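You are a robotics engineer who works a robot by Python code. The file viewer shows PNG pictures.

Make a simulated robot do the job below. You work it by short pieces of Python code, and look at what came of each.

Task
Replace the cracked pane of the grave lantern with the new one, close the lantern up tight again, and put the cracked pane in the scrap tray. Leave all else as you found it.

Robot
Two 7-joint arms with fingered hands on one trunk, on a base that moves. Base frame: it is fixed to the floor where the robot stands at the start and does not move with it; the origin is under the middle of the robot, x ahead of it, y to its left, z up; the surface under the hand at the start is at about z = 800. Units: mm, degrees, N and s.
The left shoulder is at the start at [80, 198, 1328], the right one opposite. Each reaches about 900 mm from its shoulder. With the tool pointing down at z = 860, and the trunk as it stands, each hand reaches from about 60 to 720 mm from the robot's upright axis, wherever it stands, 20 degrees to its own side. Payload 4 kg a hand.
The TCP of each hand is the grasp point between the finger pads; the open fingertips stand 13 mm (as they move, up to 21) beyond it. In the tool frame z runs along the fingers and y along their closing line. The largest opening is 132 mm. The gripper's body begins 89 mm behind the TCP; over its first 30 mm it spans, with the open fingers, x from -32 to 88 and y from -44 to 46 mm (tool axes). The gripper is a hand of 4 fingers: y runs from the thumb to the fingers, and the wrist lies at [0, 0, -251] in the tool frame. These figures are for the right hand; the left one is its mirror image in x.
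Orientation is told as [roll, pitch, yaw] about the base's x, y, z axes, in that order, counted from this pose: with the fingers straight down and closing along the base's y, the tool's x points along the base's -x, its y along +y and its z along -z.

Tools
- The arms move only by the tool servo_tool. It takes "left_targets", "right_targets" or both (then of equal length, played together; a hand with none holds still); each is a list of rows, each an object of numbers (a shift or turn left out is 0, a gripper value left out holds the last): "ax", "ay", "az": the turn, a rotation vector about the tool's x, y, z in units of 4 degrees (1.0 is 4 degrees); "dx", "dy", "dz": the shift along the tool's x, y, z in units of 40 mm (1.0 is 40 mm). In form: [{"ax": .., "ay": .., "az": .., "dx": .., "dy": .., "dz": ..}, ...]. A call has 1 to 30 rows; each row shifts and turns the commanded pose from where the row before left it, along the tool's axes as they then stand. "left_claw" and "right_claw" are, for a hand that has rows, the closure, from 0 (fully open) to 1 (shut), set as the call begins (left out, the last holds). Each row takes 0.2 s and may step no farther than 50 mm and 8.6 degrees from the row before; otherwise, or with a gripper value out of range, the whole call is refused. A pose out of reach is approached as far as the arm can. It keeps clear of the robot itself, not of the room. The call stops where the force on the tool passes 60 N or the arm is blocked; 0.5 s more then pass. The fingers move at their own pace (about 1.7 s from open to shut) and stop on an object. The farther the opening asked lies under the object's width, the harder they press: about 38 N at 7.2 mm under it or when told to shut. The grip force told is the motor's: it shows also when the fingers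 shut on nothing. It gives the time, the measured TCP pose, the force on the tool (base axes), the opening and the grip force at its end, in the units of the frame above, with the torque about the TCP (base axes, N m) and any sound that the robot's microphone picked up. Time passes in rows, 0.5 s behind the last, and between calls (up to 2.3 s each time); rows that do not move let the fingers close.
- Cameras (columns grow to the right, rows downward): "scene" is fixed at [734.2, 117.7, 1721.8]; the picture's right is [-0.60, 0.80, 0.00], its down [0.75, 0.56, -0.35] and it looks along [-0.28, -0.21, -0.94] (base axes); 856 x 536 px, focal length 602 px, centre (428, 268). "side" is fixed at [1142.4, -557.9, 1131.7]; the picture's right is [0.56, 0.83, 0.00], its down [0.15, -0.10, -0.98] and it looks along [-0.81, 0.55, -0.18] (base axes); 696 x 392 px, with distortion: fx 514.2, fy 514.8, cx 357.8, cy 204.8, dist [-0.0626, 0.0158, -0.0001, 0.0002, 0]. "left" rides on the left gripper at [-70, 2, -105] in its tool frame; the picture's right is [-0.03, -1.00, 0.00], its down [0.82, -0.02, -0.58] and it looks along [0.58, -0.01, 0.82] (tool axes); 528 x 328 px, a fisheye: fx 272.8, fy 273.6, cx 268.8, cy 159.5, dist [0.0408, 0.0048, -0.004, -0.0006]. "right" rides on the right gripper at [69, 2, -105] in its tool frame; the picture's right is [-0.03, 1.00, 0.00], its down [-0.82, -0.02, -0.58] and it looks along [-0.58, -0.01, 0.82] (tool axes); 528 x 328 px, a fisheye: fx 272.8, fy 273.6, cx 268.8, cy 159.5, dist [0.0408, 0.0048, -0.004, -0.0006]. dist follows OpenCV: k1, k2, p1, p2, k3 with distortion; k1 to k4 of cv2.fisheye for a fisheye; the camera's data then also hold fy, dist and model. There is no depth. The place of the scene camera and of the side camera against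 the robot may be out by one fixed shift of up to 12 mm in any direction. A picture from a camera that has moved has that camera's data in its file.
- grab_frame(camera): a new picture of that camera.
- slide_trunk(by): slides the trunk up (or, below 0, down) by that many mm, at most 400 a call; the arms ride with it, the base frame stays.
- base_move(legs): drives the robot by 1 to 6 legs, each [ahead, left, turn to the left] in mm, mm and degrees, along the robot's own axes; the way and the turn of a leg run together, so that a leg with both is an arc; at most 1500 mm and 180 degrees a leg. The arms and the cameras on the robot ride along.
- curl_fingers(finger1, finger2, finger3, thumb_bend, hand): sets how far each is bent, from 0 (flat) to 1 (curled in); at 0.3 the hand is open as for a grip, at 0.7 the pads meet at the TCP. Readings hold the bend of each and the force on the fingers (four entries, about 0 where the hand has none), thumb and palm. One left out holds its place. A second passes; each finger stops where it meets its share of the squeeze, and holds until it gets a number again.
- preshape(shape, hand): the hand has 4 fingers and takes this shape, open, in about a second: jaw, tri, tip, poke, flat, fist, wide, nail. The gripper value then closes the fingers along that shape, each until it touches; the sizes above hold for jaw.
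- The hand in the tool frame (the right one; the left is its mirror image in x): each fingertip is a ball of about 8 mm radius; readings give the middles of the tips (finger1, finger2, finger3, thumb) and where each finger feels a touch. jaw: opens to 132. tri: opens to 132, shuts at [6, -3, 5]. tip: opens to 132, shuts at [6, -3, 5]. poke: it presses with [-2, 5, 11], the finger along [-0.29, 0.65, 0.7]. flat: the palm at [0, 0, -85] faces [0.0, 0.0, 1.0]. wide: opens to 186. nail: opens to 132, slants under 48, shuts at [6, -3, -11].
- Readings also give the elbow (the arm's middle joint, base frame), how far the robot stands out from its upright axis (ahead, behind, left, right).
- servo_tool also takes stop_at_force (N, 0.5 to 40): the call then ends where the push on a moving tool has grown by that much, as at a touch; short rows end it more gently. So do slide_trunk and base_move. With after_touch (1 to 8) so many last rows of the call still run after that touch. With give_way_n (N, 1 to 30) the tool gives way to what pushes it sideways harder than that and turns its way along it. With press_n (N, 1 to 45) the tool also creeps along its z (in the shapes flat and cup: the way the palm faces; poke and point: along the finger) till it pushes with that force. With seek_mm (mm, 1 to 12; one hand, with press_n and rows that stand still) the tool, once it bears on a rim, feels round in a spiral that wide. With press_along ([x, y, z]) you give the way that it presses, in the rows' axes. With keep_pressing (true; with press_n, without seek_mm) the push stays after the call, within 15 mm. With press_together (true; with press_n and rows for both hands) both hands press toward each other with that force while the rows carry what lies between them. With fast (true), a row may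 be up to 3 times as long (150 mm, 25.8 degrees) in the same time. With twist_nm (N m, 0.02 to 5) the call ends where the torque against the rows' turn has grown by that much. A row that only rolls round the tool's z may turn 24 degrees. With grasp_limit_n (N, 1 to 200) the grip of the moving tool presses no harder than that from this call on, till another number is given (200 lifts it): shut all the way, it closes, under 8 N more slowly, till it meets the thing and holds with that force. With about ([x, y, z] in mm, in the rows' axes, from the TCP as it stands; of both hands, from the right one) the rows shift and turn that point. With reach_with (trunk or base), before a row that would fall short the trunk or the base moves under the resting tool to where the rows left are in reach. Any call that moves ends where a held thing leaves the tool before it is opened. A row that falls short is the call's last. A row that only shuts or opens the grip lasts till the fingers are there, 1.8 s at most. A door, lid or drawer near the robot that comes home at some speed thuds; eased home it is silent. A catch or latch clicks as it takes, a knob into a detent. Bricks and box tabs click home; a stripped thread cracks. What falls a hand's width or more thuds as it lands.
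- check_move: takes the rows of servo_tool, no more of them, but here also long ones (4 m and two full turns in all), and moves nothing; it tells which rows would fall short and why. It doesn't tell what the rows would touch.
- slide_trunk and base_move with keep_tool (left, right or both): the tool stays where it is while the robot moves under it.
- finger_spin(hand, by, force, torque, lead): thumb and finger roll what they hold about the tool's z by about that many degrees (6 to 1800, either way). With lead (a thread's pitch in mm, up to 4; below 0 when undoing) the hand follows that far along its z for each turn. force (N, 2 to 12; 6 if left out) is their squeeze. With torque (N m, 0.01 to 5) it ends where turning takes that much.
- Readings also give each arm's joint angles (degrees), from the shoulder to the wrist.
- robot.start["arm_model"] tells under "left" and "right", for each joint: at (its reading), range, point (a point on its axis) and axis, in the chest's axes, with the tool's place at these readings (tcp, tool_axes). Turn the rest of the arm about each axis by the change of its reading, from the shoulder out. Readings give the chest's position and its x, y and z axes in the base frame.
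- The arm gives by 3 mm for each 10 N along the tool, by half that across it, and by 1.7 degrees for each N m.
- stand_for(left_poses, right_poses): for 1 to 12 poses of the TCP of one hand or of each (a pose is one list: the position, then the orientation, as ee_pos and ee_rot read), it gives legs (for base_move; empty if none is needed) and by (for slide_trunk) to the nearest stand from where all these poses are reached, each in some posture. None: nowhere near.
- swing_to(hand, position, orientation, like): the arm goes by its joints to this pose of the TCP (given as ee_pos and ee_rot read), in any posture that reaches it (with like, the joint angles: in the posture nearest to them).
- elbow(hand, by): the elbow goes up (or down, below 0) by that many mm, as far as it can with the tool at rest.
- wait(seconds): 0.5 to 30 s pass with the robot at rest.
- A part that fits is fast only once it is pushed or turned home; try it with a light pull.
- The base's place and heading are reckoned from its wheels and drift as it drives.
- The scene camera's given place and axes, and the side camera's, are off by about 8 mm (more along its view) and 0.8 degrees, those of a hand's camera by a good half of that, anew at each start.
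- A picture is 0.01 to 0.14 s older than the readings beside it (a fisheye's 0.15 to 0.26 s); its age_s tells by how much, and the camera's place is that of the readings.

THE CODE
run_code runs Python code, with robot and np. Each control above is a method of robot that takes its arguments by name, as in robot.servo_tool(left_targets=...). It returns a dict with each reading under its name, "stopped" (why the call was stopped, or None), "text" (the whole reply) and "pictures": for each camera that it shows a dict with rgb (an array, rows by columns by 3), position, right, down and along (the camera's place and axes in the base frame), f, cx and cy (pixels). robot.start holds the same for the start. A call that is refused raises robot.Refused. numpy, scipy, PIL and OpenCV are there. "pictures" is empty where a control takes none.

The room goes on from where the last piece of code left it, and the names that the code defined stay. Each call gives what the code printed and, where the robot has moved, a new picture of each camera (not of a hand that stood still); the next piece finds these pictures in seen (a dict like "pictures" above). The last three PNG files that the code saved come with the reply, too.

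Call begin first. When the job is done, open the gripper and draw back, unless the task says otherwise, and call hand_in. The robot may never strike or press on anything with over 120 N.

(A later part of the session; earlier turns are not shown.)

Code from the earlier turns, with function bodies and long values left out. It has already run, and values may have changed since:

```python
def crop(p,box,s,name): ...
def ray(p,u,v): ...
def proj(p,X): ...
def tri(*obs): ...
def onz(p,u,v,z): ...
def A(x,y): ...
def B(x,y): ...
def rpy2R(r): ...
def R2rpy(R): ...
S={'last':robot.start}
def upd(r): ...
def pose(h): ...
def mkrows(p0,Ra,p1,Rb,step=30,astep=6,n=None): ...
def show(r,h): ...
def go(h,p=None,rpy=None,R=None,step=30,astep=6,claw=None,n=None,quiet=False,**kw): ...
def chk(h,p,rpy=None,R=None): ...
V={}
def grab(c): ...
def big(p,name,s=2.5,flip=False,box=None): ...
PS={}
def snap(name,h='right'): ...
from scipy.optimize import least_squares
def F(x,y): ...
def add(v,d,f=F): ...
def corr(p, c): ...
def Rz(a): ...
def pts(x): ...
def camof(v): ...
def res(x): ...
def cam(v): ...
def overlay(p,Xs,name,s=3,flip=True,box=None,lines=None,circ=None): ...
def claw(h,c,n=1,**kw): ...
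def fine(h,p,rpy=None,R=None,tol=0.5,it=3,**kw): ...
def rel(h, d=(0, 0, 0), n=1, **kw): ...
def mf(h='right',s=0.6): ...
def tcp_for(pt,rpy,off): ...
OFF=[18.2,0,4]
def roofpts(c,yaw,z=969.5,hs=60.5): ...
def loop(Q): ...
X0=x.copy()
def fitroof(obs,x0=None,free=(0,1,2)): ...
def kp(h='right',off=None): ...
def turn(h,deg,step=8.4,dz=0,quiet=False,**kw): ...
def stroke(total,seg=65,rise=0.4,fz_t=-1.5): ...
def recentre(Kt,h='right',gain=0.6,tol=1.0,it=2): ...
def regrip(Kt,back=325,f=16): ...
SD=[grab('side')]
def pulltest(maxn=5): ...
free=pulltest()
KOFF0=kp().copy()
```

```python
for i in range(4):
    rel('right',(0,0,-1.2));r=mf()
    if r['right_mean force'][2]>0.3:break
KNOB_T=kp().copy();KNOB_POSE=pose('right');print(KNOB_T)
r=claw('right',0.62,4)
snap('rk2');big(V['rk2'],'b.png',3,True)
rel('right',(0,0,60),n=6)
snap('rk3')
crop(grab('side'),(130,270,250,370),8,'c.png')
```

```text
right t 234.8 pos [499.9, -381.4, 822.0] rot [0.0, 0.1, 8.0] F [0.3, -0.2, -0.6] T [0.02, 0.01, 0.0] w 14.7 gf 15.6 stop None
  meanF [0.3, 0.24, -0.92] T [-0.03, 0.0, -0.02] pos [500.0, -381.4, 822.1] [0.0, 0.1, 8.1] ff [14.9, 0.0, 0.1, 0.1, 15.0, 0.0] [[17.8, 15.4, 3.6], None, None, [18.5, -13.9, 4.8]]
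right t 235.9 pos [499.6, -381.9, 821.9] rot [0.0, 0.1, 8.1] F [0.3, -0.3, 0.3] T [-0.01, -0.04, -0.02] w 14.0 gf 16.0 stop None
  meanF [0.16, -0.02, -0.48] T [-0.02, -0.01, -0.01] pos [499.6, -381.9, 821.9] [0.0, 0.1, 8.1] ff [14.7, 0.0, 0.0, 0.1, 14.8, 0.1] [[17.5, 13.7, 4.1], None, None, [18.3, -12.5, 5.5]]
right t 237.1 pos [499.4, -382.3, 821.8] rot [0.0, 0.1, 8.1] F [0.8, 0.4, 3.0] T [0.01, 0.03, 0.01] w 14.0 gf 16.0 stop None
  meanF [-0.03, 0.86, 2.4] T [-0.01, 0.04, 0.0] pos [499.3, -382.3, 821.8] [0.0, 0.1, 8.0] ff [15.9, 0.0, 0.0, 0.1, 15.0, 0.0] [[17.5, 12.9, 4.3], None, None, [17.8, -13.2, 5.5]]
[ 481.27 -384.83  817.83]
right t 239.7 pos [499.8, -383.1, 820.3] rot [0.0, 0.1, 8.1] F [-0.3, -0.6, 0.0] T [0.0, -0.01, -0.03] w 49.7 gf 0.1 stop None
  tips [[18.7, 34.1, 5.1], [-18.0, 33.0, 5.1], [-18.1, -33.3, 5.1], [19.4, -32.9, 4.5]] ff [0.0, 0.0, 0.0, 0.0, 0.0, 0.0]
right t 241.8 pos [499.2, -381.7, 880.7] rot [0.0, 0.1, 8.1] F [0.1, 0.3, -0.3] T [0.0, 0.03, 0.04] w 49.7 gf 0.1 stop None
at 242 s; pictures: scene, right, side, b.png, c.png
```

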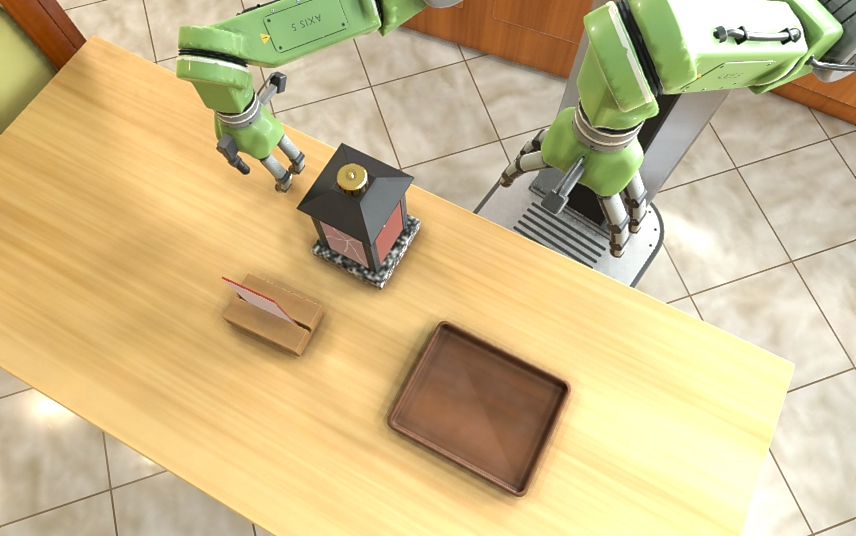

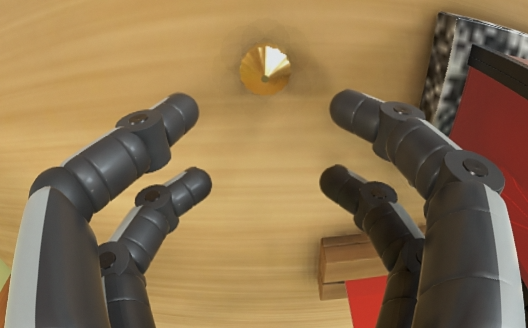

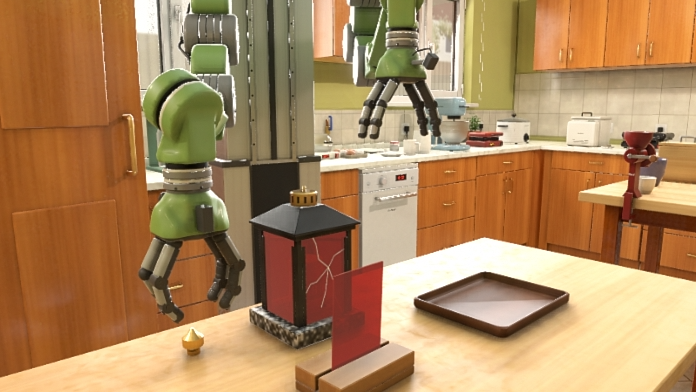

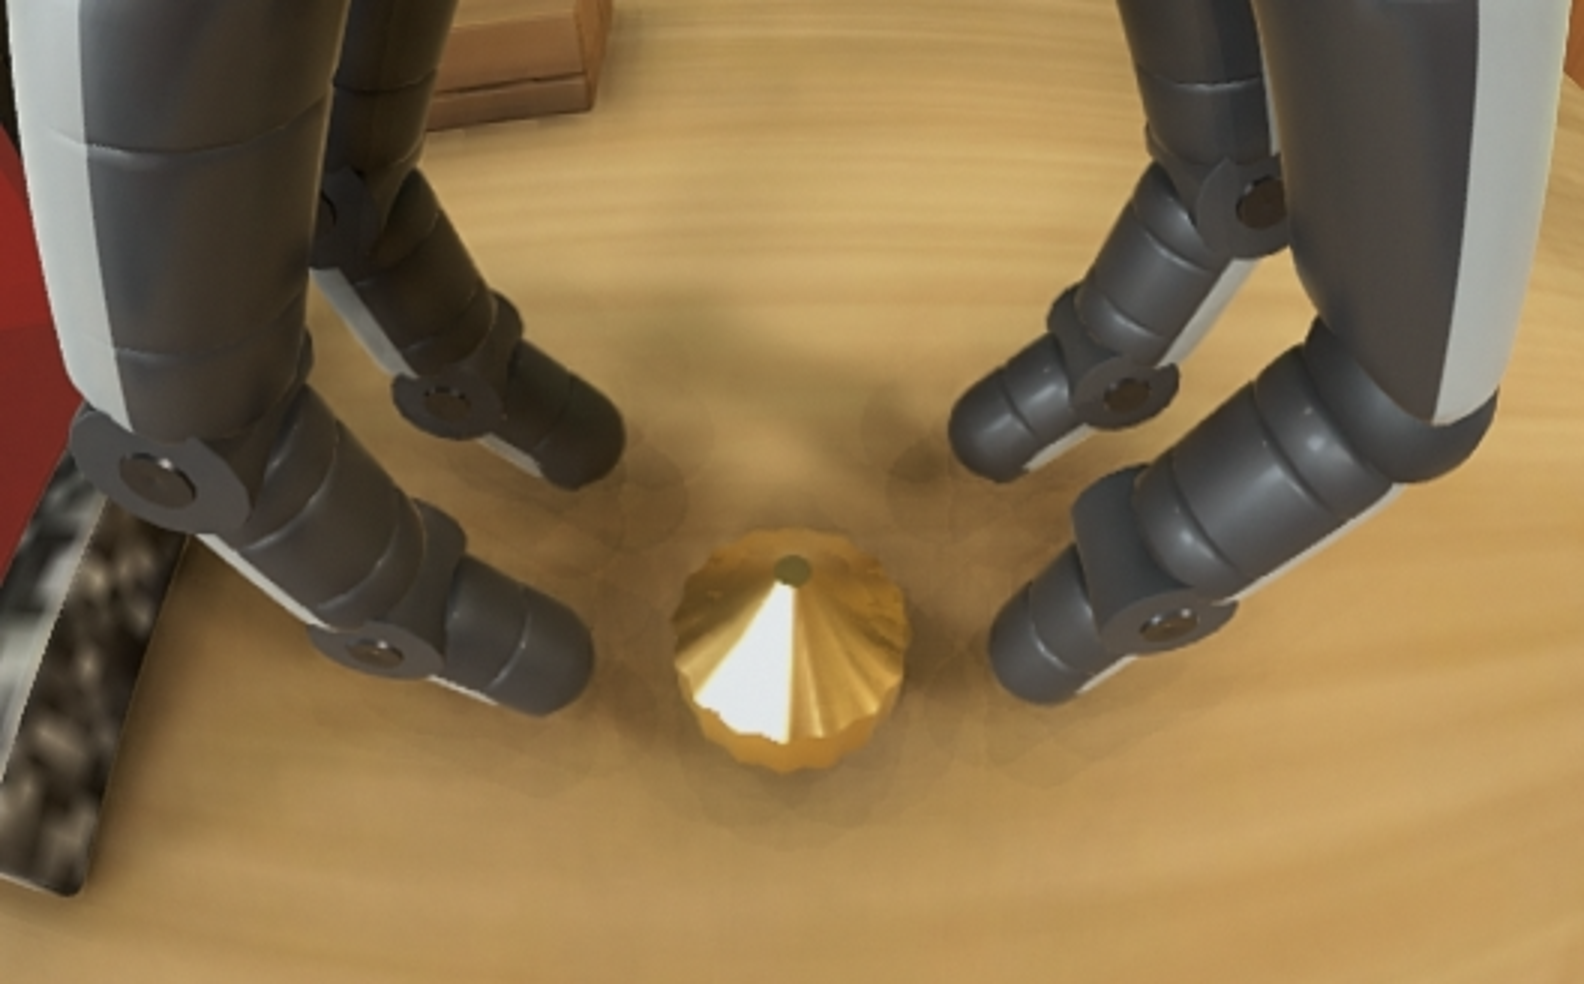

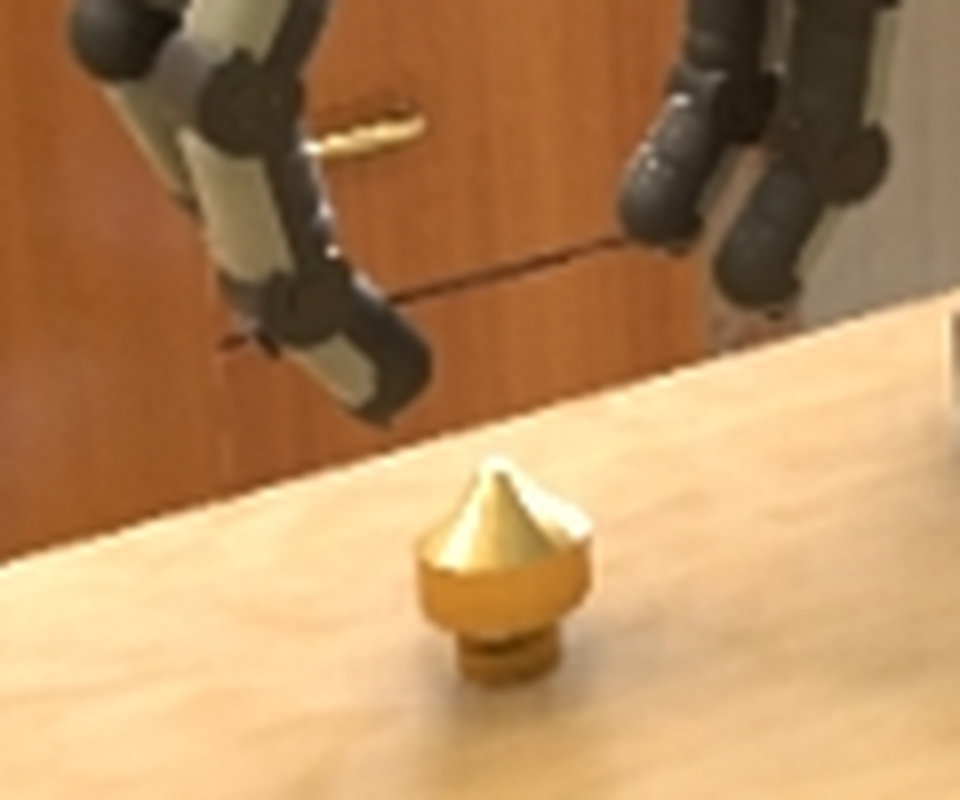

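```python
def res2(x): return np.r_[res(x),(x[5]-1049.5)/0.7]
s=least_squares(res2,X0);x=s.x
print(x[:11]);print(x[11:17],x[17:23],x[23:29],np.sum(s.fun**2),np.sum(res(X0)**2))
CAL=dict(right=x[11:17],scene=x[17:23],side=x[23:29],left=np.zeros(6));X0=x.copy()
V['side2']=grab('side')
def camof(v):return 'right' if v[0]=='r' else ('left' if v[0]=='l' else ('side' if v.startswith('side') else 'scene'))
print(tri((cam('rk2'),*F(792,570)),(cam('side2'),130+497/8-.5,270+460/8-.5)))
print(onz(cam('side2'),130+510/8-.5,270+668/8-.5,800))
go('right',[490,-370,1070],[0,0,8.2],step=25)
go('right',[481,-207,1060],[0,0,8.2],step=25,claw=0.5)
snap('r20');big(V['r20'],'a.png',3,True)
```

```text
[ 481.85 -207.33    7.98   60.22  966.47 1050.29  667.3  -198.45  948.78  684.75 -279.92]
[ 1.85  0.1  11.65  0.29  0.42 -0.45] [-5.55 -0.16 -6.46  0.2  -0.08 -0.37] [  6.09   3.52 -15.26   0.15  -0.63   0.01] 129.75015799868328 121.11290523488108
(array([ 482.16, -385.88,  839.22]), array([1.24, 1.24]))
[ 481.22 -387.34  800.  ]
right t 244.4 pos [490.0, -369.9, 1072.0] rot [-0.2, -0.2, 8.1] F [-0.6, -0.4, 0.6] T [0.01, 0.04, 0.02] w 49.7 gf 0.1 stop None
right t 246.3 pos [478.1, -207.5, 1058.0] rot [-0.1, 0.0, 8.0] F [-0.2, 0.3, 0.6] T [0.01, 0.0, -0.03] w 65.5 gf 0.1 stop None
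at 247 s; pictures: scene, right, side, a.png
```

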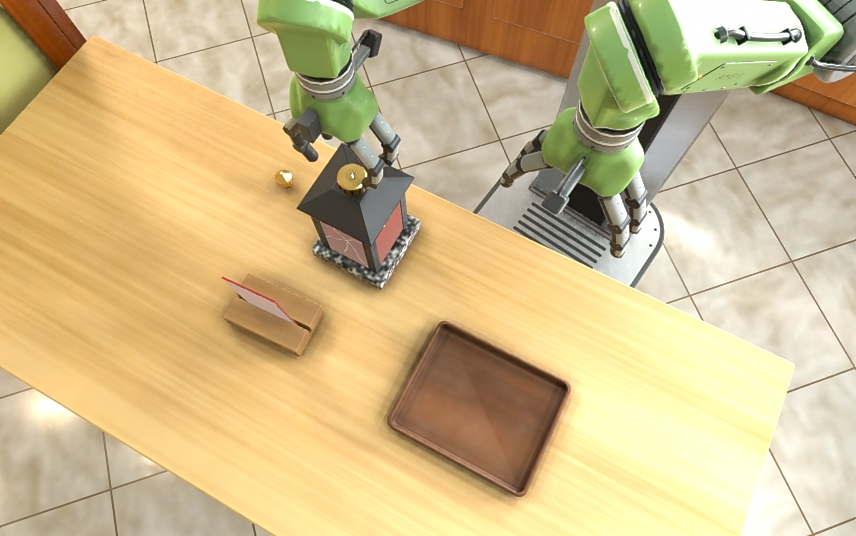

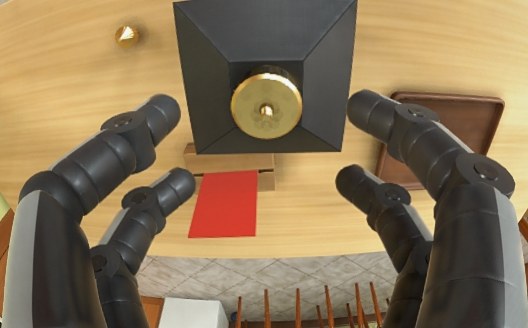

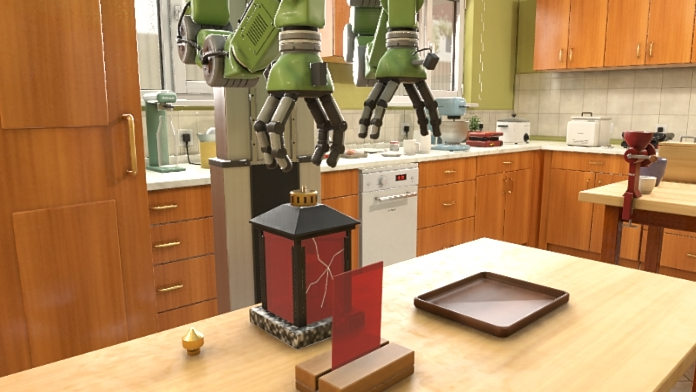

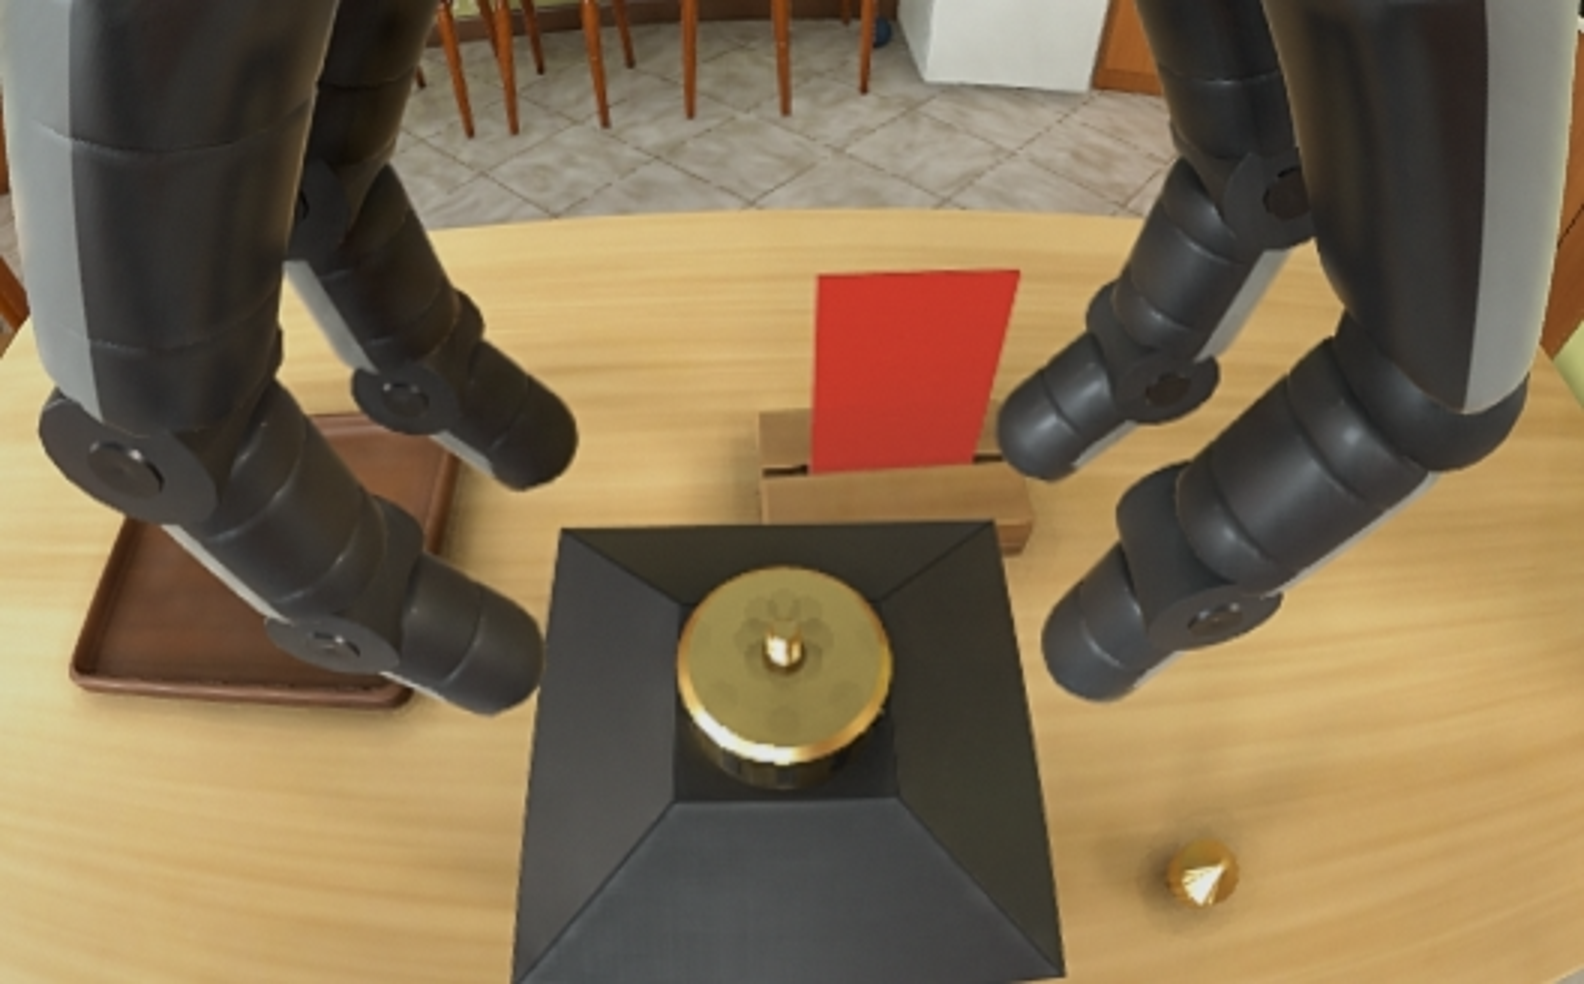

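```python
q,e=fitroof([('r20',k,np.array(F(*xy))) for k,xy in dict(PP=(560,528),PM=(994,520),MM=(1066,976)).items()]);print(q,e)
ROOF0=q.copy()
OFF=[0,0,5]
go('right',[q[0],q[1],1006],[0,0,8.2],step=10,stop_at_force=4)
recentre([q[0],q[1],1001],tol=1.0)
r=claw('right',1.0,8,grasp_limit_n=20);mf()
snap('r21');big(V['r21'],'a.png',3,True)
crop(grab('side'),(250,140,360,250),8,'c.png')
```

```text
[ 478.91 -207.57    8.54] [-0.55 -0.33  0.33 -0.1   0.2   0.17]
right t 249.3 pos [480.4, -206.7, 1007.5] rot [0.1, 0.1, 7.9] F [0.4, 0.0, -0.1] T [0.03, 0.02, -0.02] w 65.5 gf 0.2 stop None
  recentred [ 479.89 -207.9   999.7 ]
right t 254.1 pos [479.6, -207.9, 1004.5] rot [0.0, 0.1, 7.9] F [-0.4, 1.1, 0.9] T [0.02, 0.03, 0.02] w 18.0 gf 18.0 stop None
  tips [[17.5, 14.5, 3.5], [-17.8, 17.4, 5.6], [-18.2, -17.9, 5.6], [19.5, -10.8, 2.9]] ff [18.3, 20.9, 21.3, 0.0, 16.4, 0.1]
  meanF [-0.18, 0.66, 0.42] T [-0.01, 0.03, -0.02] pos [479.6, -207.9, 1004.5] [0.0, 0.1, 7.9] ff [18.7, 20.9, 21.6, 0.0, 16.6, 0.0] [[14.0, 13.4, 5.4], [-14.4, 13.6, 5.3], [-14.4, -14.9, 5.0], [15.2, -9.6, 2.7]]
at 255 s; pictures: scene, right, side, a.png, c.png
```

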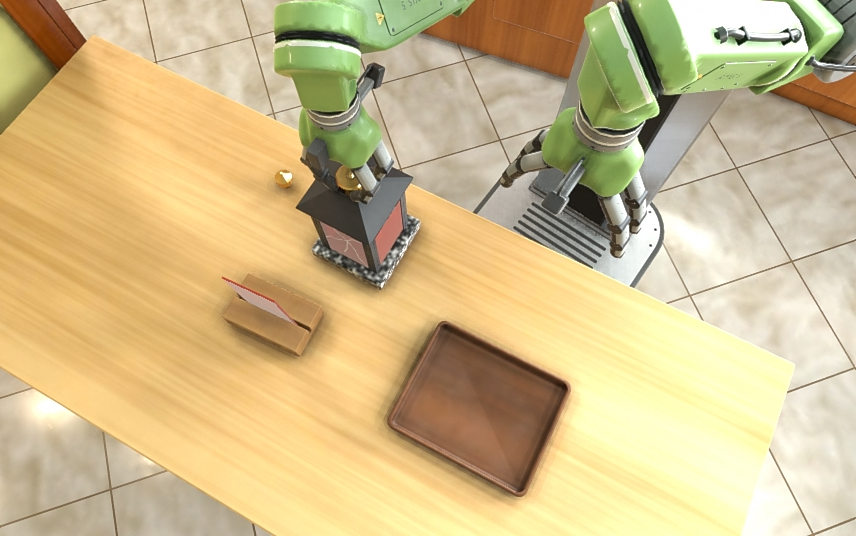

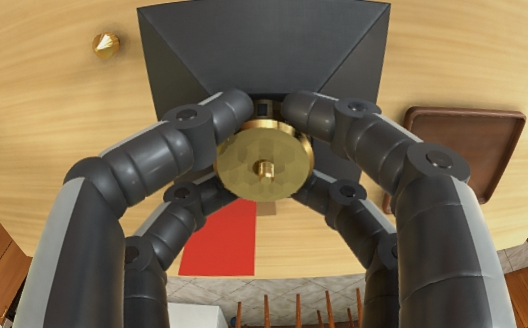

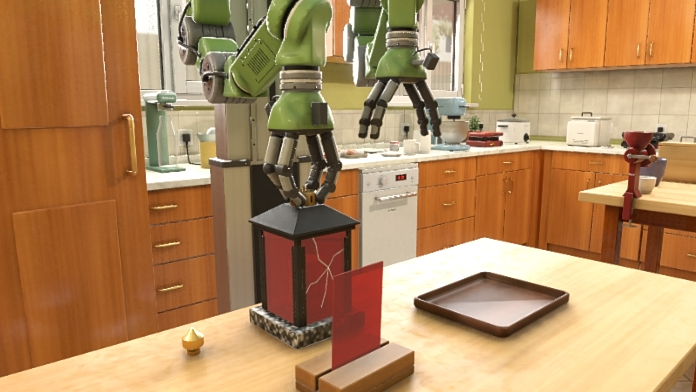

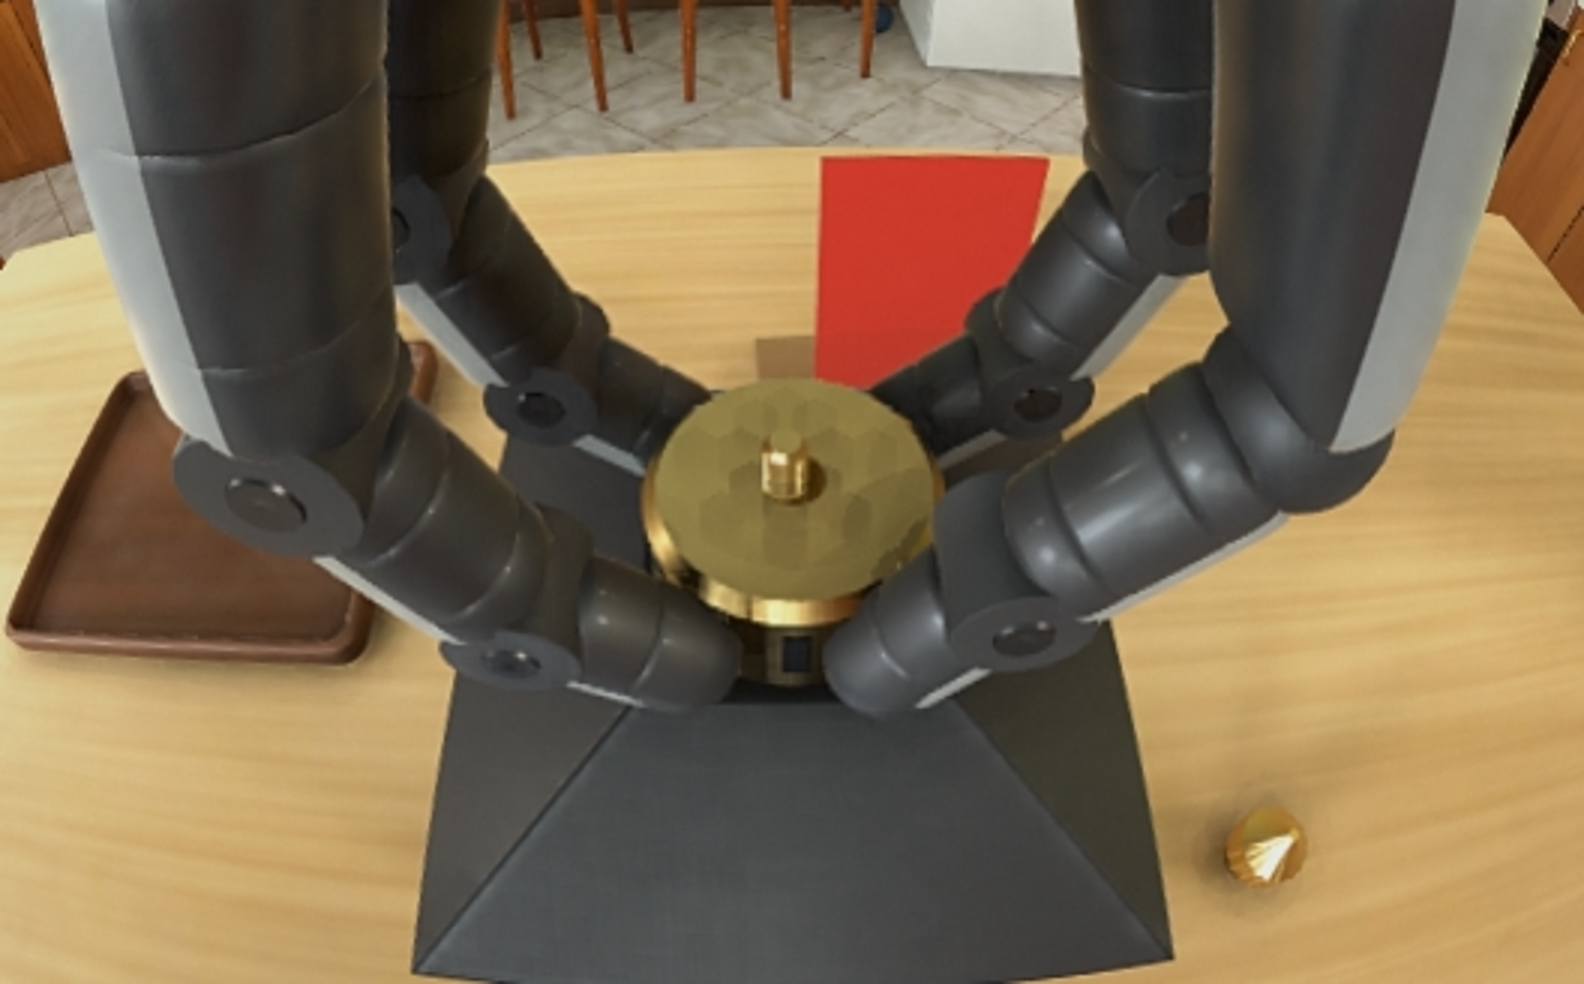

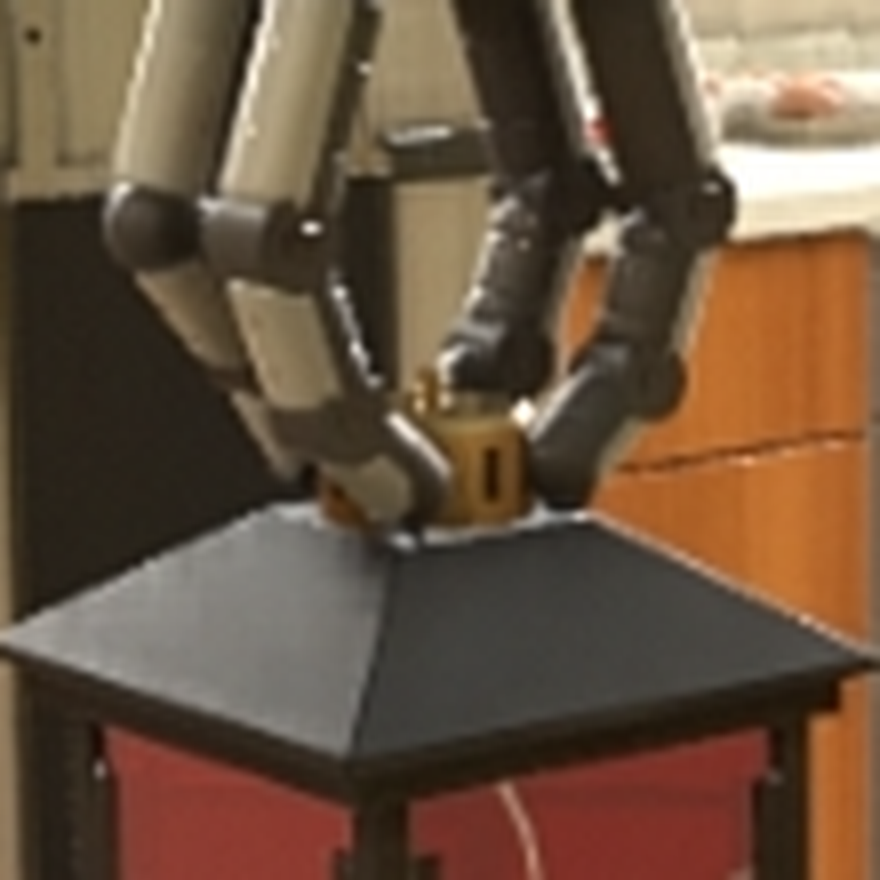

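```python
ROOFGRIP=pose('right')
for i in range(4):
    r=rel('right',(0,0,5),n=3,stop_at_force=7);r=mf()
    if np.linalg.norm(r['right_mean force'])>6:break
crop(grab('side'),(240,140,380,360),4.5,'c.png')
```

```text
right t 256.2 pos [480.0, -207.2, 1010.5] rot [0.0, 0.0, 8.0] F [0.1, 1.2, -1.8] T [0.04, -0.01, 0.01] w 17.6 gf 19.5 stop None
  meanF [0.84, 0.91, -1.89] T [0.03, 0.01, 0.06] pos [479.9, -207.1, 1010.4] [0.0, 0.1, 8.0] ff [20.9, 23.9, 24.1, 0.1, 19.4, 0.0] [[14.2, 11.8, 6.9], [-15.4, 14.4, 3.7], [-16.1, -14.8, 5.4], [16.2, -9.4, 3.4]]
right t 257.8 pos [479.5, -207.3, 1014.2] rot [0.1, 0.1, 7.9] F [2.8, 2.4, -2.7] T [0.01, -0.02, 0.02] w 17.5 gf 19.6 stop None
  meanF [3.57, 2.41, -3.08] T [0.06, -0.04, 0.01] pos [479.4, -207.3, 1014.3] [0.1, 0.1, 7.9] ff [20.3, 25.9, 24.6, 0.1, 18.9, 0.0] [[13.2, 12.5, 7.1], [-14.7, 13.1, 5.2], [-14.9, -15.1, 5.7], [15.1, -8.7, 3.1]]
right t 259.4 pos [479.1, -207.3, 1019.8] rot [0.0, 0.1, 7.9] F [1.1, 0.8, -2.2] T [0.01, 0.01, -0.01] w 17.5 gf 20.1 stop None
  meanF [0.34, 1.05, -2.03] T [0.02, -0.01, -0.03] pos [479.1, -207.3, 1019.8] [0.0, 0.1, 7.9] ff [21.4, 24.9, 24.4, 0.0, 20.3, 0.0] [[13.7, 12.3, 7.1], [-14.8, 12.7, 4.5], [-15.4, -15.5, 4.6], [16.2, -9.2, 3.8]]
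right t 261.0 pos [479.5, -207.1, 1025.0] rot [0.0, 0.0, 7.9] F [1.9, 1.9, -2.1] T [0.0, -0.05, -0.01] w 17.8 gf 20.6 stop None
  meanF [0.81, 1.0, -1.22] T [0.02, 0.01, 0.01] pos [479.5, -207.1, 1024.9] [0.0, 0.1, 7.9] ff [20.6, 24.4, 24.6, 0.0, 20.8, 0.1] [[14.7, 12.1, 6.8], [-14.7, 12.9, 4.0], [-15.6, -15.3, 4.4], [16.6, -8.7, 2.5]]
at 262 s; pictures: scene, right, side, c.png
```

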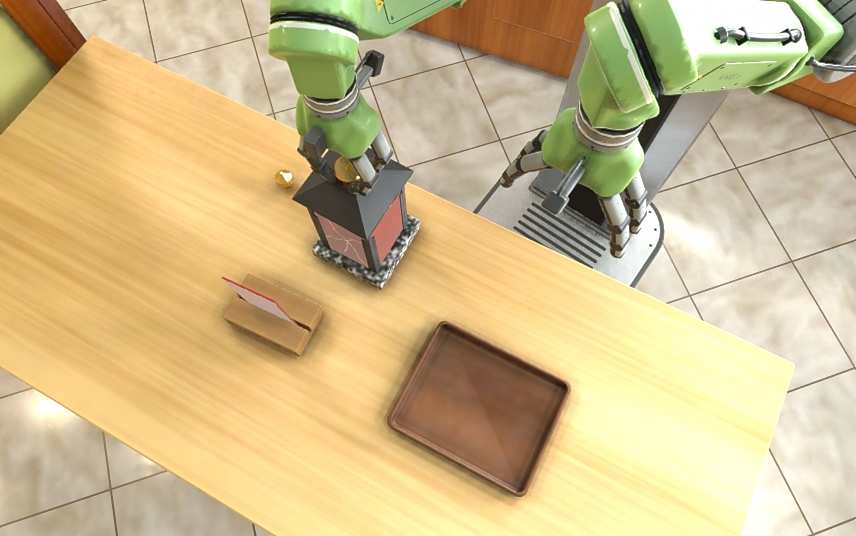

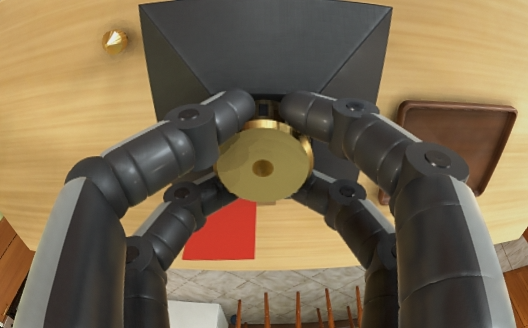

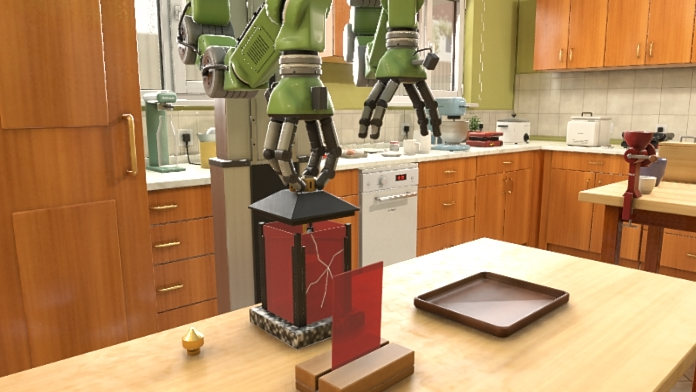

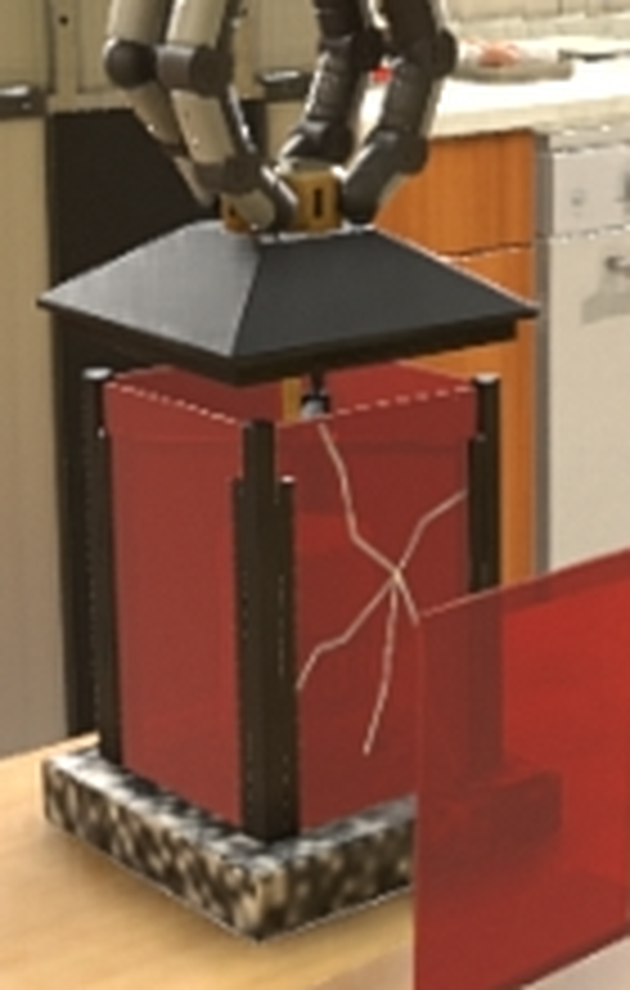

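```python
snap('r22')
for i in range(4):
    r=rel('right',(0,0,19),n=5,stop_at_force=5);r=mf()
    if np.linalg.norm(r['right_mean force'])>5:break
V['side3']=grab('side');crop(V['side3'],(240,100,380,320),4.5,'c.png')
snap('r23')
```

```text
right t 263.5 pos [479.3, -207.1, 1043.5] rot [0.1, 0.0, 7.9] F [1.4, 1.2, -1.2] T [0.01, -0.03, 0.0] w 16.9 gf 20.7 stop None
  meanF [0.47, 0.65, -1.4] T [-0.02, -0.02, 0.01] pos [479.4, -207.1, 1043.5] [0.1, 0.0, 7.9] ff [19.3, 23.3, 24.5, 0.0, 22.5, 0.1] [[13.2, 10.7, 6.7], [-15.6, 11.7, 4.5], [-13.7, -16.0, 5.0], [16.2, -8.7, 3.1]]
right t 265.6 pos [478.7, -208.4, 1065.1] rot [0.0, 0.1, 7.9] F [0.2, -1.1, -1.0] T [0.0, -0.01, -0.01] w 17.0 gf 20.2 stop None
  meanF [0.0, -0.39, -1.9] T [-0.02, 0.01, 0.0] pos [479.0, -208.5, 1065.1] [0.0, 0.1, 7.9] ff [19.0, 22.7, 25.0, 0.0, 22.6, 0.0] [[13.3, 11.2, 6.8], [-16.2, 11.7, 4.7], [-13.7, -15.8, 5.0], [15.8, -8.6, 3.0]]
right t 267.6 pos [477.9, -207.6, 1083.8] rot [0.0, 0.1, 7.9] F [0.4, 0.6, -2.0] T [-0.04, 0.0, 0.02] w 16.9 gf 20.2 stop None
  meanF [-0.03, -0.07, -1.79] T [0.01, -0.02, 0.0] pos [478.0, -207.7, 1083.6] [0.0, 0.1, 7.9] ff [18.6, 22.5, 25.5, 0.0, 22.7, 0.0] [[13.5, 10.6, 6.9], [-16.4, 12.1, 3.9], [-13.9, -16.2, 5.7], [15.9, -9.6, 1.9]]
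right t 269.7 pos [476.9, -208.2, 1102.3] rot [0.0, 0.1, 7.9] F [-0.5, 0.0, -0.7] T [-0.02, 0.03, 0.03] w 16.9 gf 19.9 stop None
  meanF [0.06, -0.18, -1.66] T [-0.01, 0.0, 0.03] pos [476.9, -208.2, 1102.2] [0.0, 0.1, 7.9] ff [18.6, 22.4, 25.7, 0.1, 22.8, 0.0] [[12.9, 10.6, 6.6], [-16.0, 12.0, 3.9], [-13.9, -15.9, 5.6], [15.8, -9.1, 2.4]]
at 271 s; pictures: scene, right, side, c.png
```

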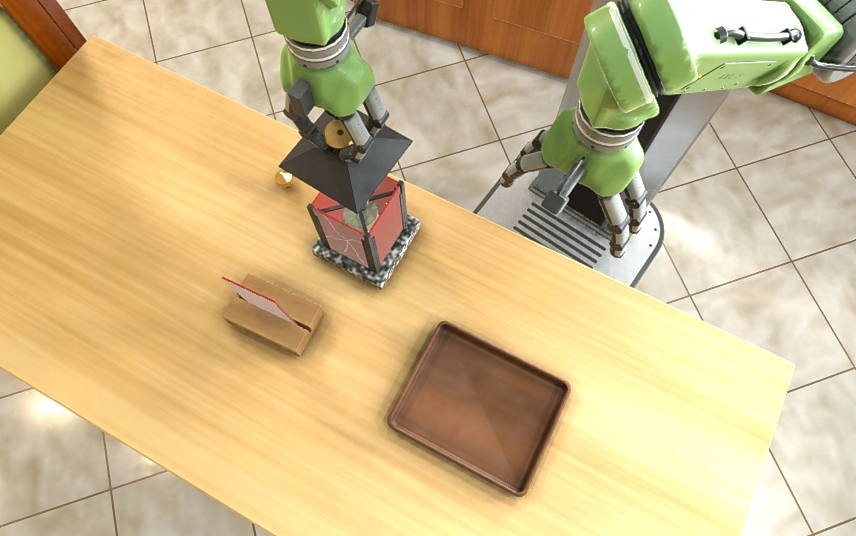

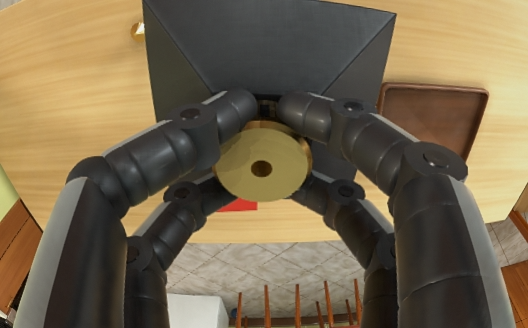

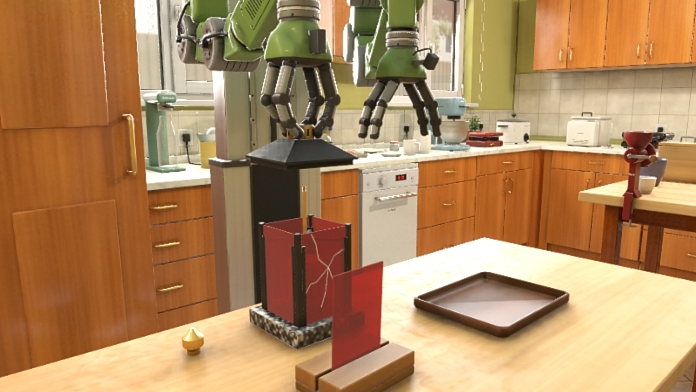

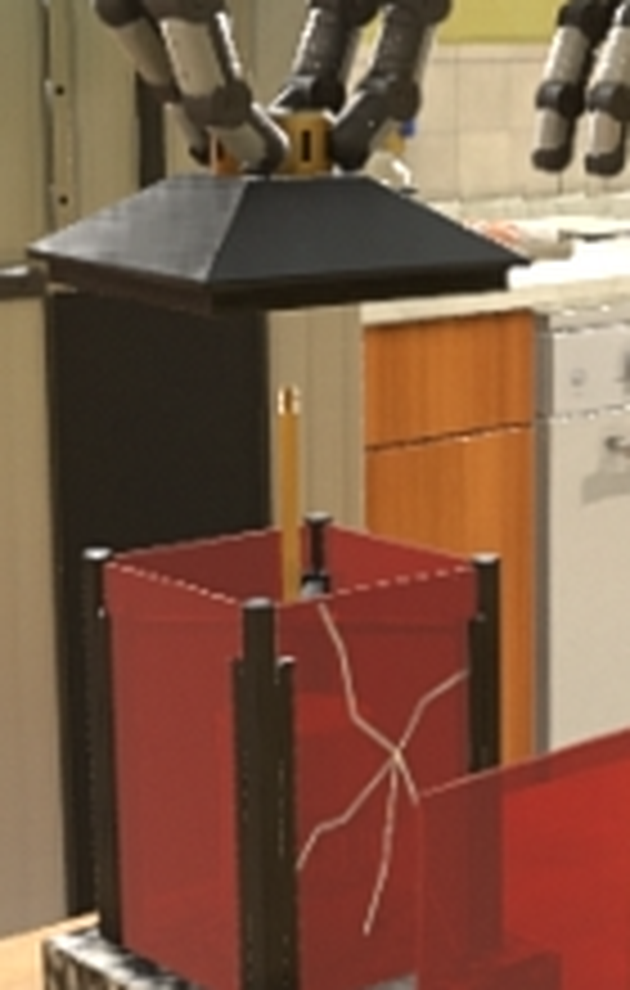

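```python
go('right',[540,-420,1095],[0,0,8],step=30)
go('right',[560,-500,885],[0,0,8],step=30);mf()
r=rel('right',(0,0,-45),n=22,stop_at_force=3);mf()
crop(grab('side'),(0,200,260,392),4,'c.png')
```

```text
right t 273.4 pos [541.4, -418.1, 1096.6] rot [0.2, -0.4, 8.5] F [0.6, 0.1, -1.2] T [0.0, 0.01, 0.01] w 16.4 gf 20.4 stop None
right t 275.5 pos [561.5, -502.2, 883.4] rot [0.1, -0.2, 8.1] F [-0.9, -0.4, -2.3] T [-0.02, 0.03, 0.0] w 16.1 gf 19.8 stop None
  meanF [0.0, -0.23, -1.68] T [-0.02, -0.03, 0.0] pos [561.8, -502.4, 883.2] [0.1, -0.2, 8.1] ff [17.7, 22.0, 27.0, 0.0, 25.4, 0.1] [[13.3, 8.6, 5.7], [-15.8, 11.2, 4.1], [-15.2, -16.5, 5.2], [15.8, -6.4, 1.6]]
right t 278.6 pos [560.1, -501.1, 865.6] rot [0.1, -0.2, 8.1] F [-0.7, 0.1, -1.1] T [0.01, -0.04, 0.02] w 16.0 gf 19.8 stop None
  meanF [-0.21, 0.02, -1.61] T [-0.01, -0.03, 0.0] pos [559.7, -501.1, 865.4] [0.1, -0.2, 8.1] ff [17.9, 22.0, 27.2, 0.0, 25.5, 0.0] [[14.1, 9.4, 6.4], [-16.1, 11.1, 4.0], [-15.4, -15.4, 4.7], [16.8, -6.6, 2.6]]
at 279 s; pictures: scene, right, side, c.png
```

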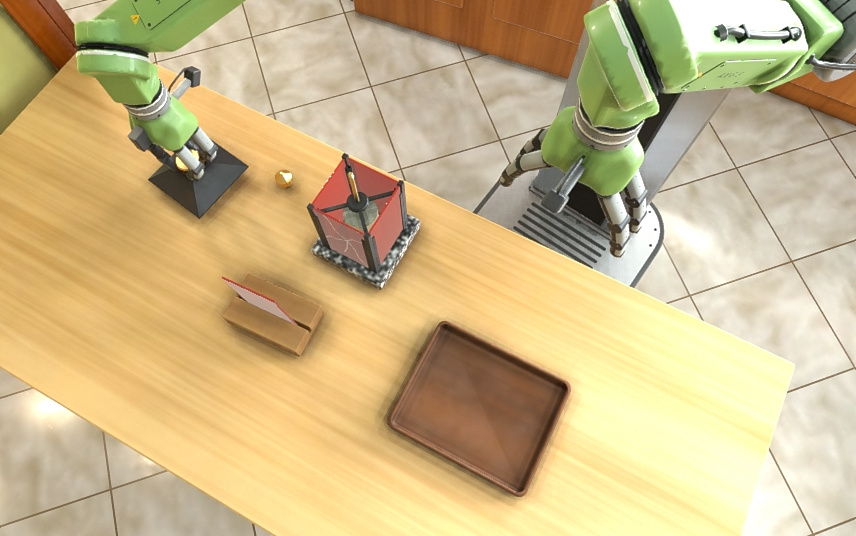

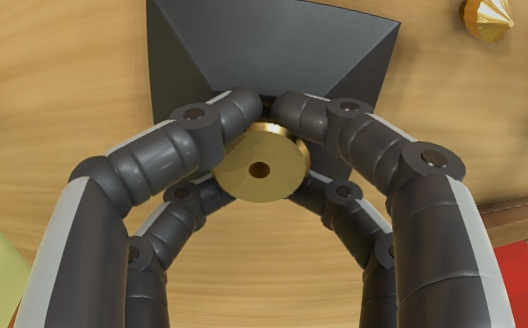

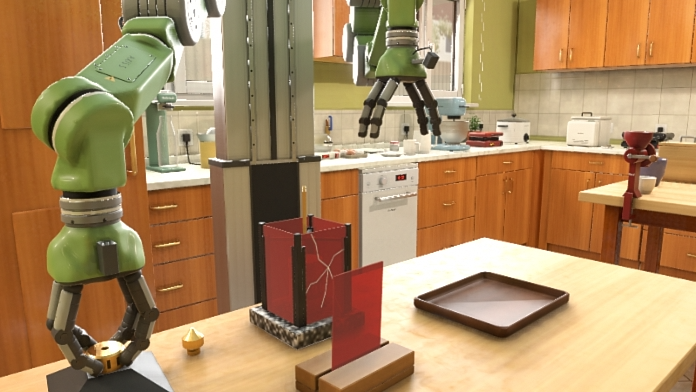

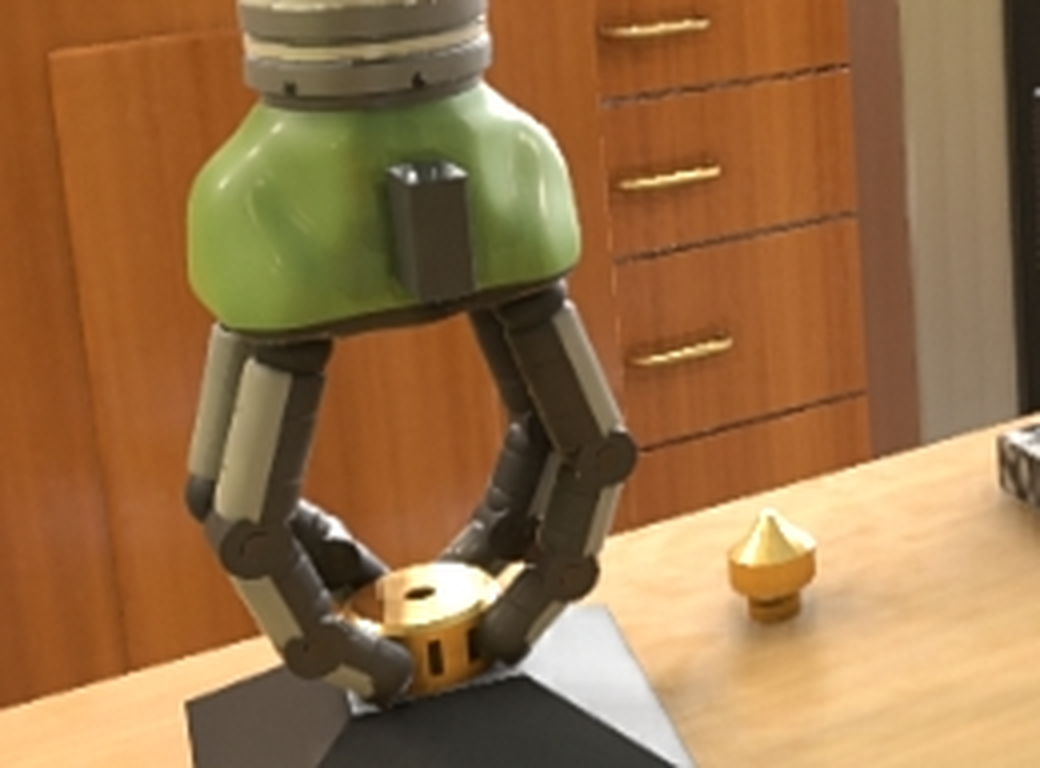

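```python
print(robot.check_move(right_targets=[dict(dz=0.5)])['text'])
print(S['last']['right_joint angles'],S['last']['trunk travel left (down, up)'])
r=upd(robot.slide_trunk(by=-30,stop_at_force=3));show(r,'right');mf()
print(r['text'])
```

```text
right hand would fall short: row 1 (row 1: the arm is stretched; short by 18.0 mm and 0.0 degrees; the last pose is in reach with the trunk moved by -150.0 mm; with reach_with the robot looks for a place from which the rows are in reach)
right fingertips at the last pose, as now bent (base frame): [[540.0, -493.0, 843.0], [575.0, -484.0, 842.0], [580.0, -517.0, 841.0], [540.0, -512.0, 844.0]]
[32.4, 57.7, -3.5, 12.4, 158.0, 78.2, 27.3] [-842.0, -2.0]
right t 280.9 pos [560.3, -502.2, 851.8] rot [-0.1, -0.4, 8.0] F [-0.8, 0.3, 1.0] T [-0.01, -0.06, 0.03] w 16.1 gf 20.2 stop the force on the tool changed by as much as was asked; the commanded pose is now the measured one
  meanF [-0.03, 0.84, -0.7] T [0.04, -0.04, -0.02] pos [560.0, -501.9, 852.0] [0.0, -0.2, 8.1] ff [18.3, 22.7, 28.5, 0.1, 25.5, 0.1] [[14.3, 8.4, 5.9], [-16.7, 10.5, 3.9], [-15.0, -16.0, 5.1], [15.7, -7.4, 1.7]]
clock: 280.9
left_ee_pos: [386.3, 51.1, 1078.5]
left_ee_rot: [0.2, 0.1, 0.0]
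left_force: [-0.1, 0.1, -0.1]
left_wrist_torque: [0.03, -0.02, 0.01]
left_gripper_width: 131.8
left_grip_force: 0.1
left_shape: jaw
left_bend: [0.3, 0.3, 0.3, 0.3]
left_finger forces: [0.0, 0.1, 0.0, 0.0, 0.1, 0.0]
left_fingertips: [[-18.1, 74.4, 4.8], [18.1, 74.1, 5.1], [17.1, -73.2, 4.9], [-18.5, -73.3, 5.5]]
left_joint angles: [-25.5, -39.1, 92.1, 65.1, 105.8, 163.9, -138.7]
left_elbow: [123.6, 176.6, 1217.4]
right_ee_pos: [560.3, -502.2, 851.8]
right_ee_rot: [-0.1, -0.4, 8.0]
right_force: [-0.8, 0.3, 1.0]
right_wrist_torque: [-0.01, -0.06, 0.03]
right_gripper_width: 16.1
right_grip_force: 20.2
right_shape: jaw
right_bend: [0.69, 0.66, 0.64, 0.67]
right_finger forces: [18.3, 22.7, 29.0, 0.0, 25.3, 0.1]
right_fingertips: [[17.8, 10.6, 2.8], [-17.3, 15.4, 4.0], [-18.2, -17.9, 5.6], [21.5, -7.9, 2.1]]
right_touch: [[14.3, 7.5, 5.8], [-16.3, 11.6, 4.4], [-15.6, -15.6, 4.3], [15.6, -7.1, 1.3]]
right_joint angles: [32.5, 59.8, -10.0, 17.5, 157.8, 79.1, 26.9]
right_elbow: [331.2, -356.2, 1258.4]
trunk travel left (down, up): [-830.0, 10.0]
robot x, y, heading: [-2.2, -0.9, -0.2]
stands out: [620.0, 275.0, 317.0, 562.0]
chest position: [3.9, -0.6, 1421.1]
chest axes: [[1.0, 0.0, -0.0026], [0.0, 1.0, 0.0016], [0.0026, -0.0016, 1.0]]
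stopped: the force on the tool changed by as much as was asked; the commanded pose is now the measured one
at 282 s; pictures: scene, right, left, side
```

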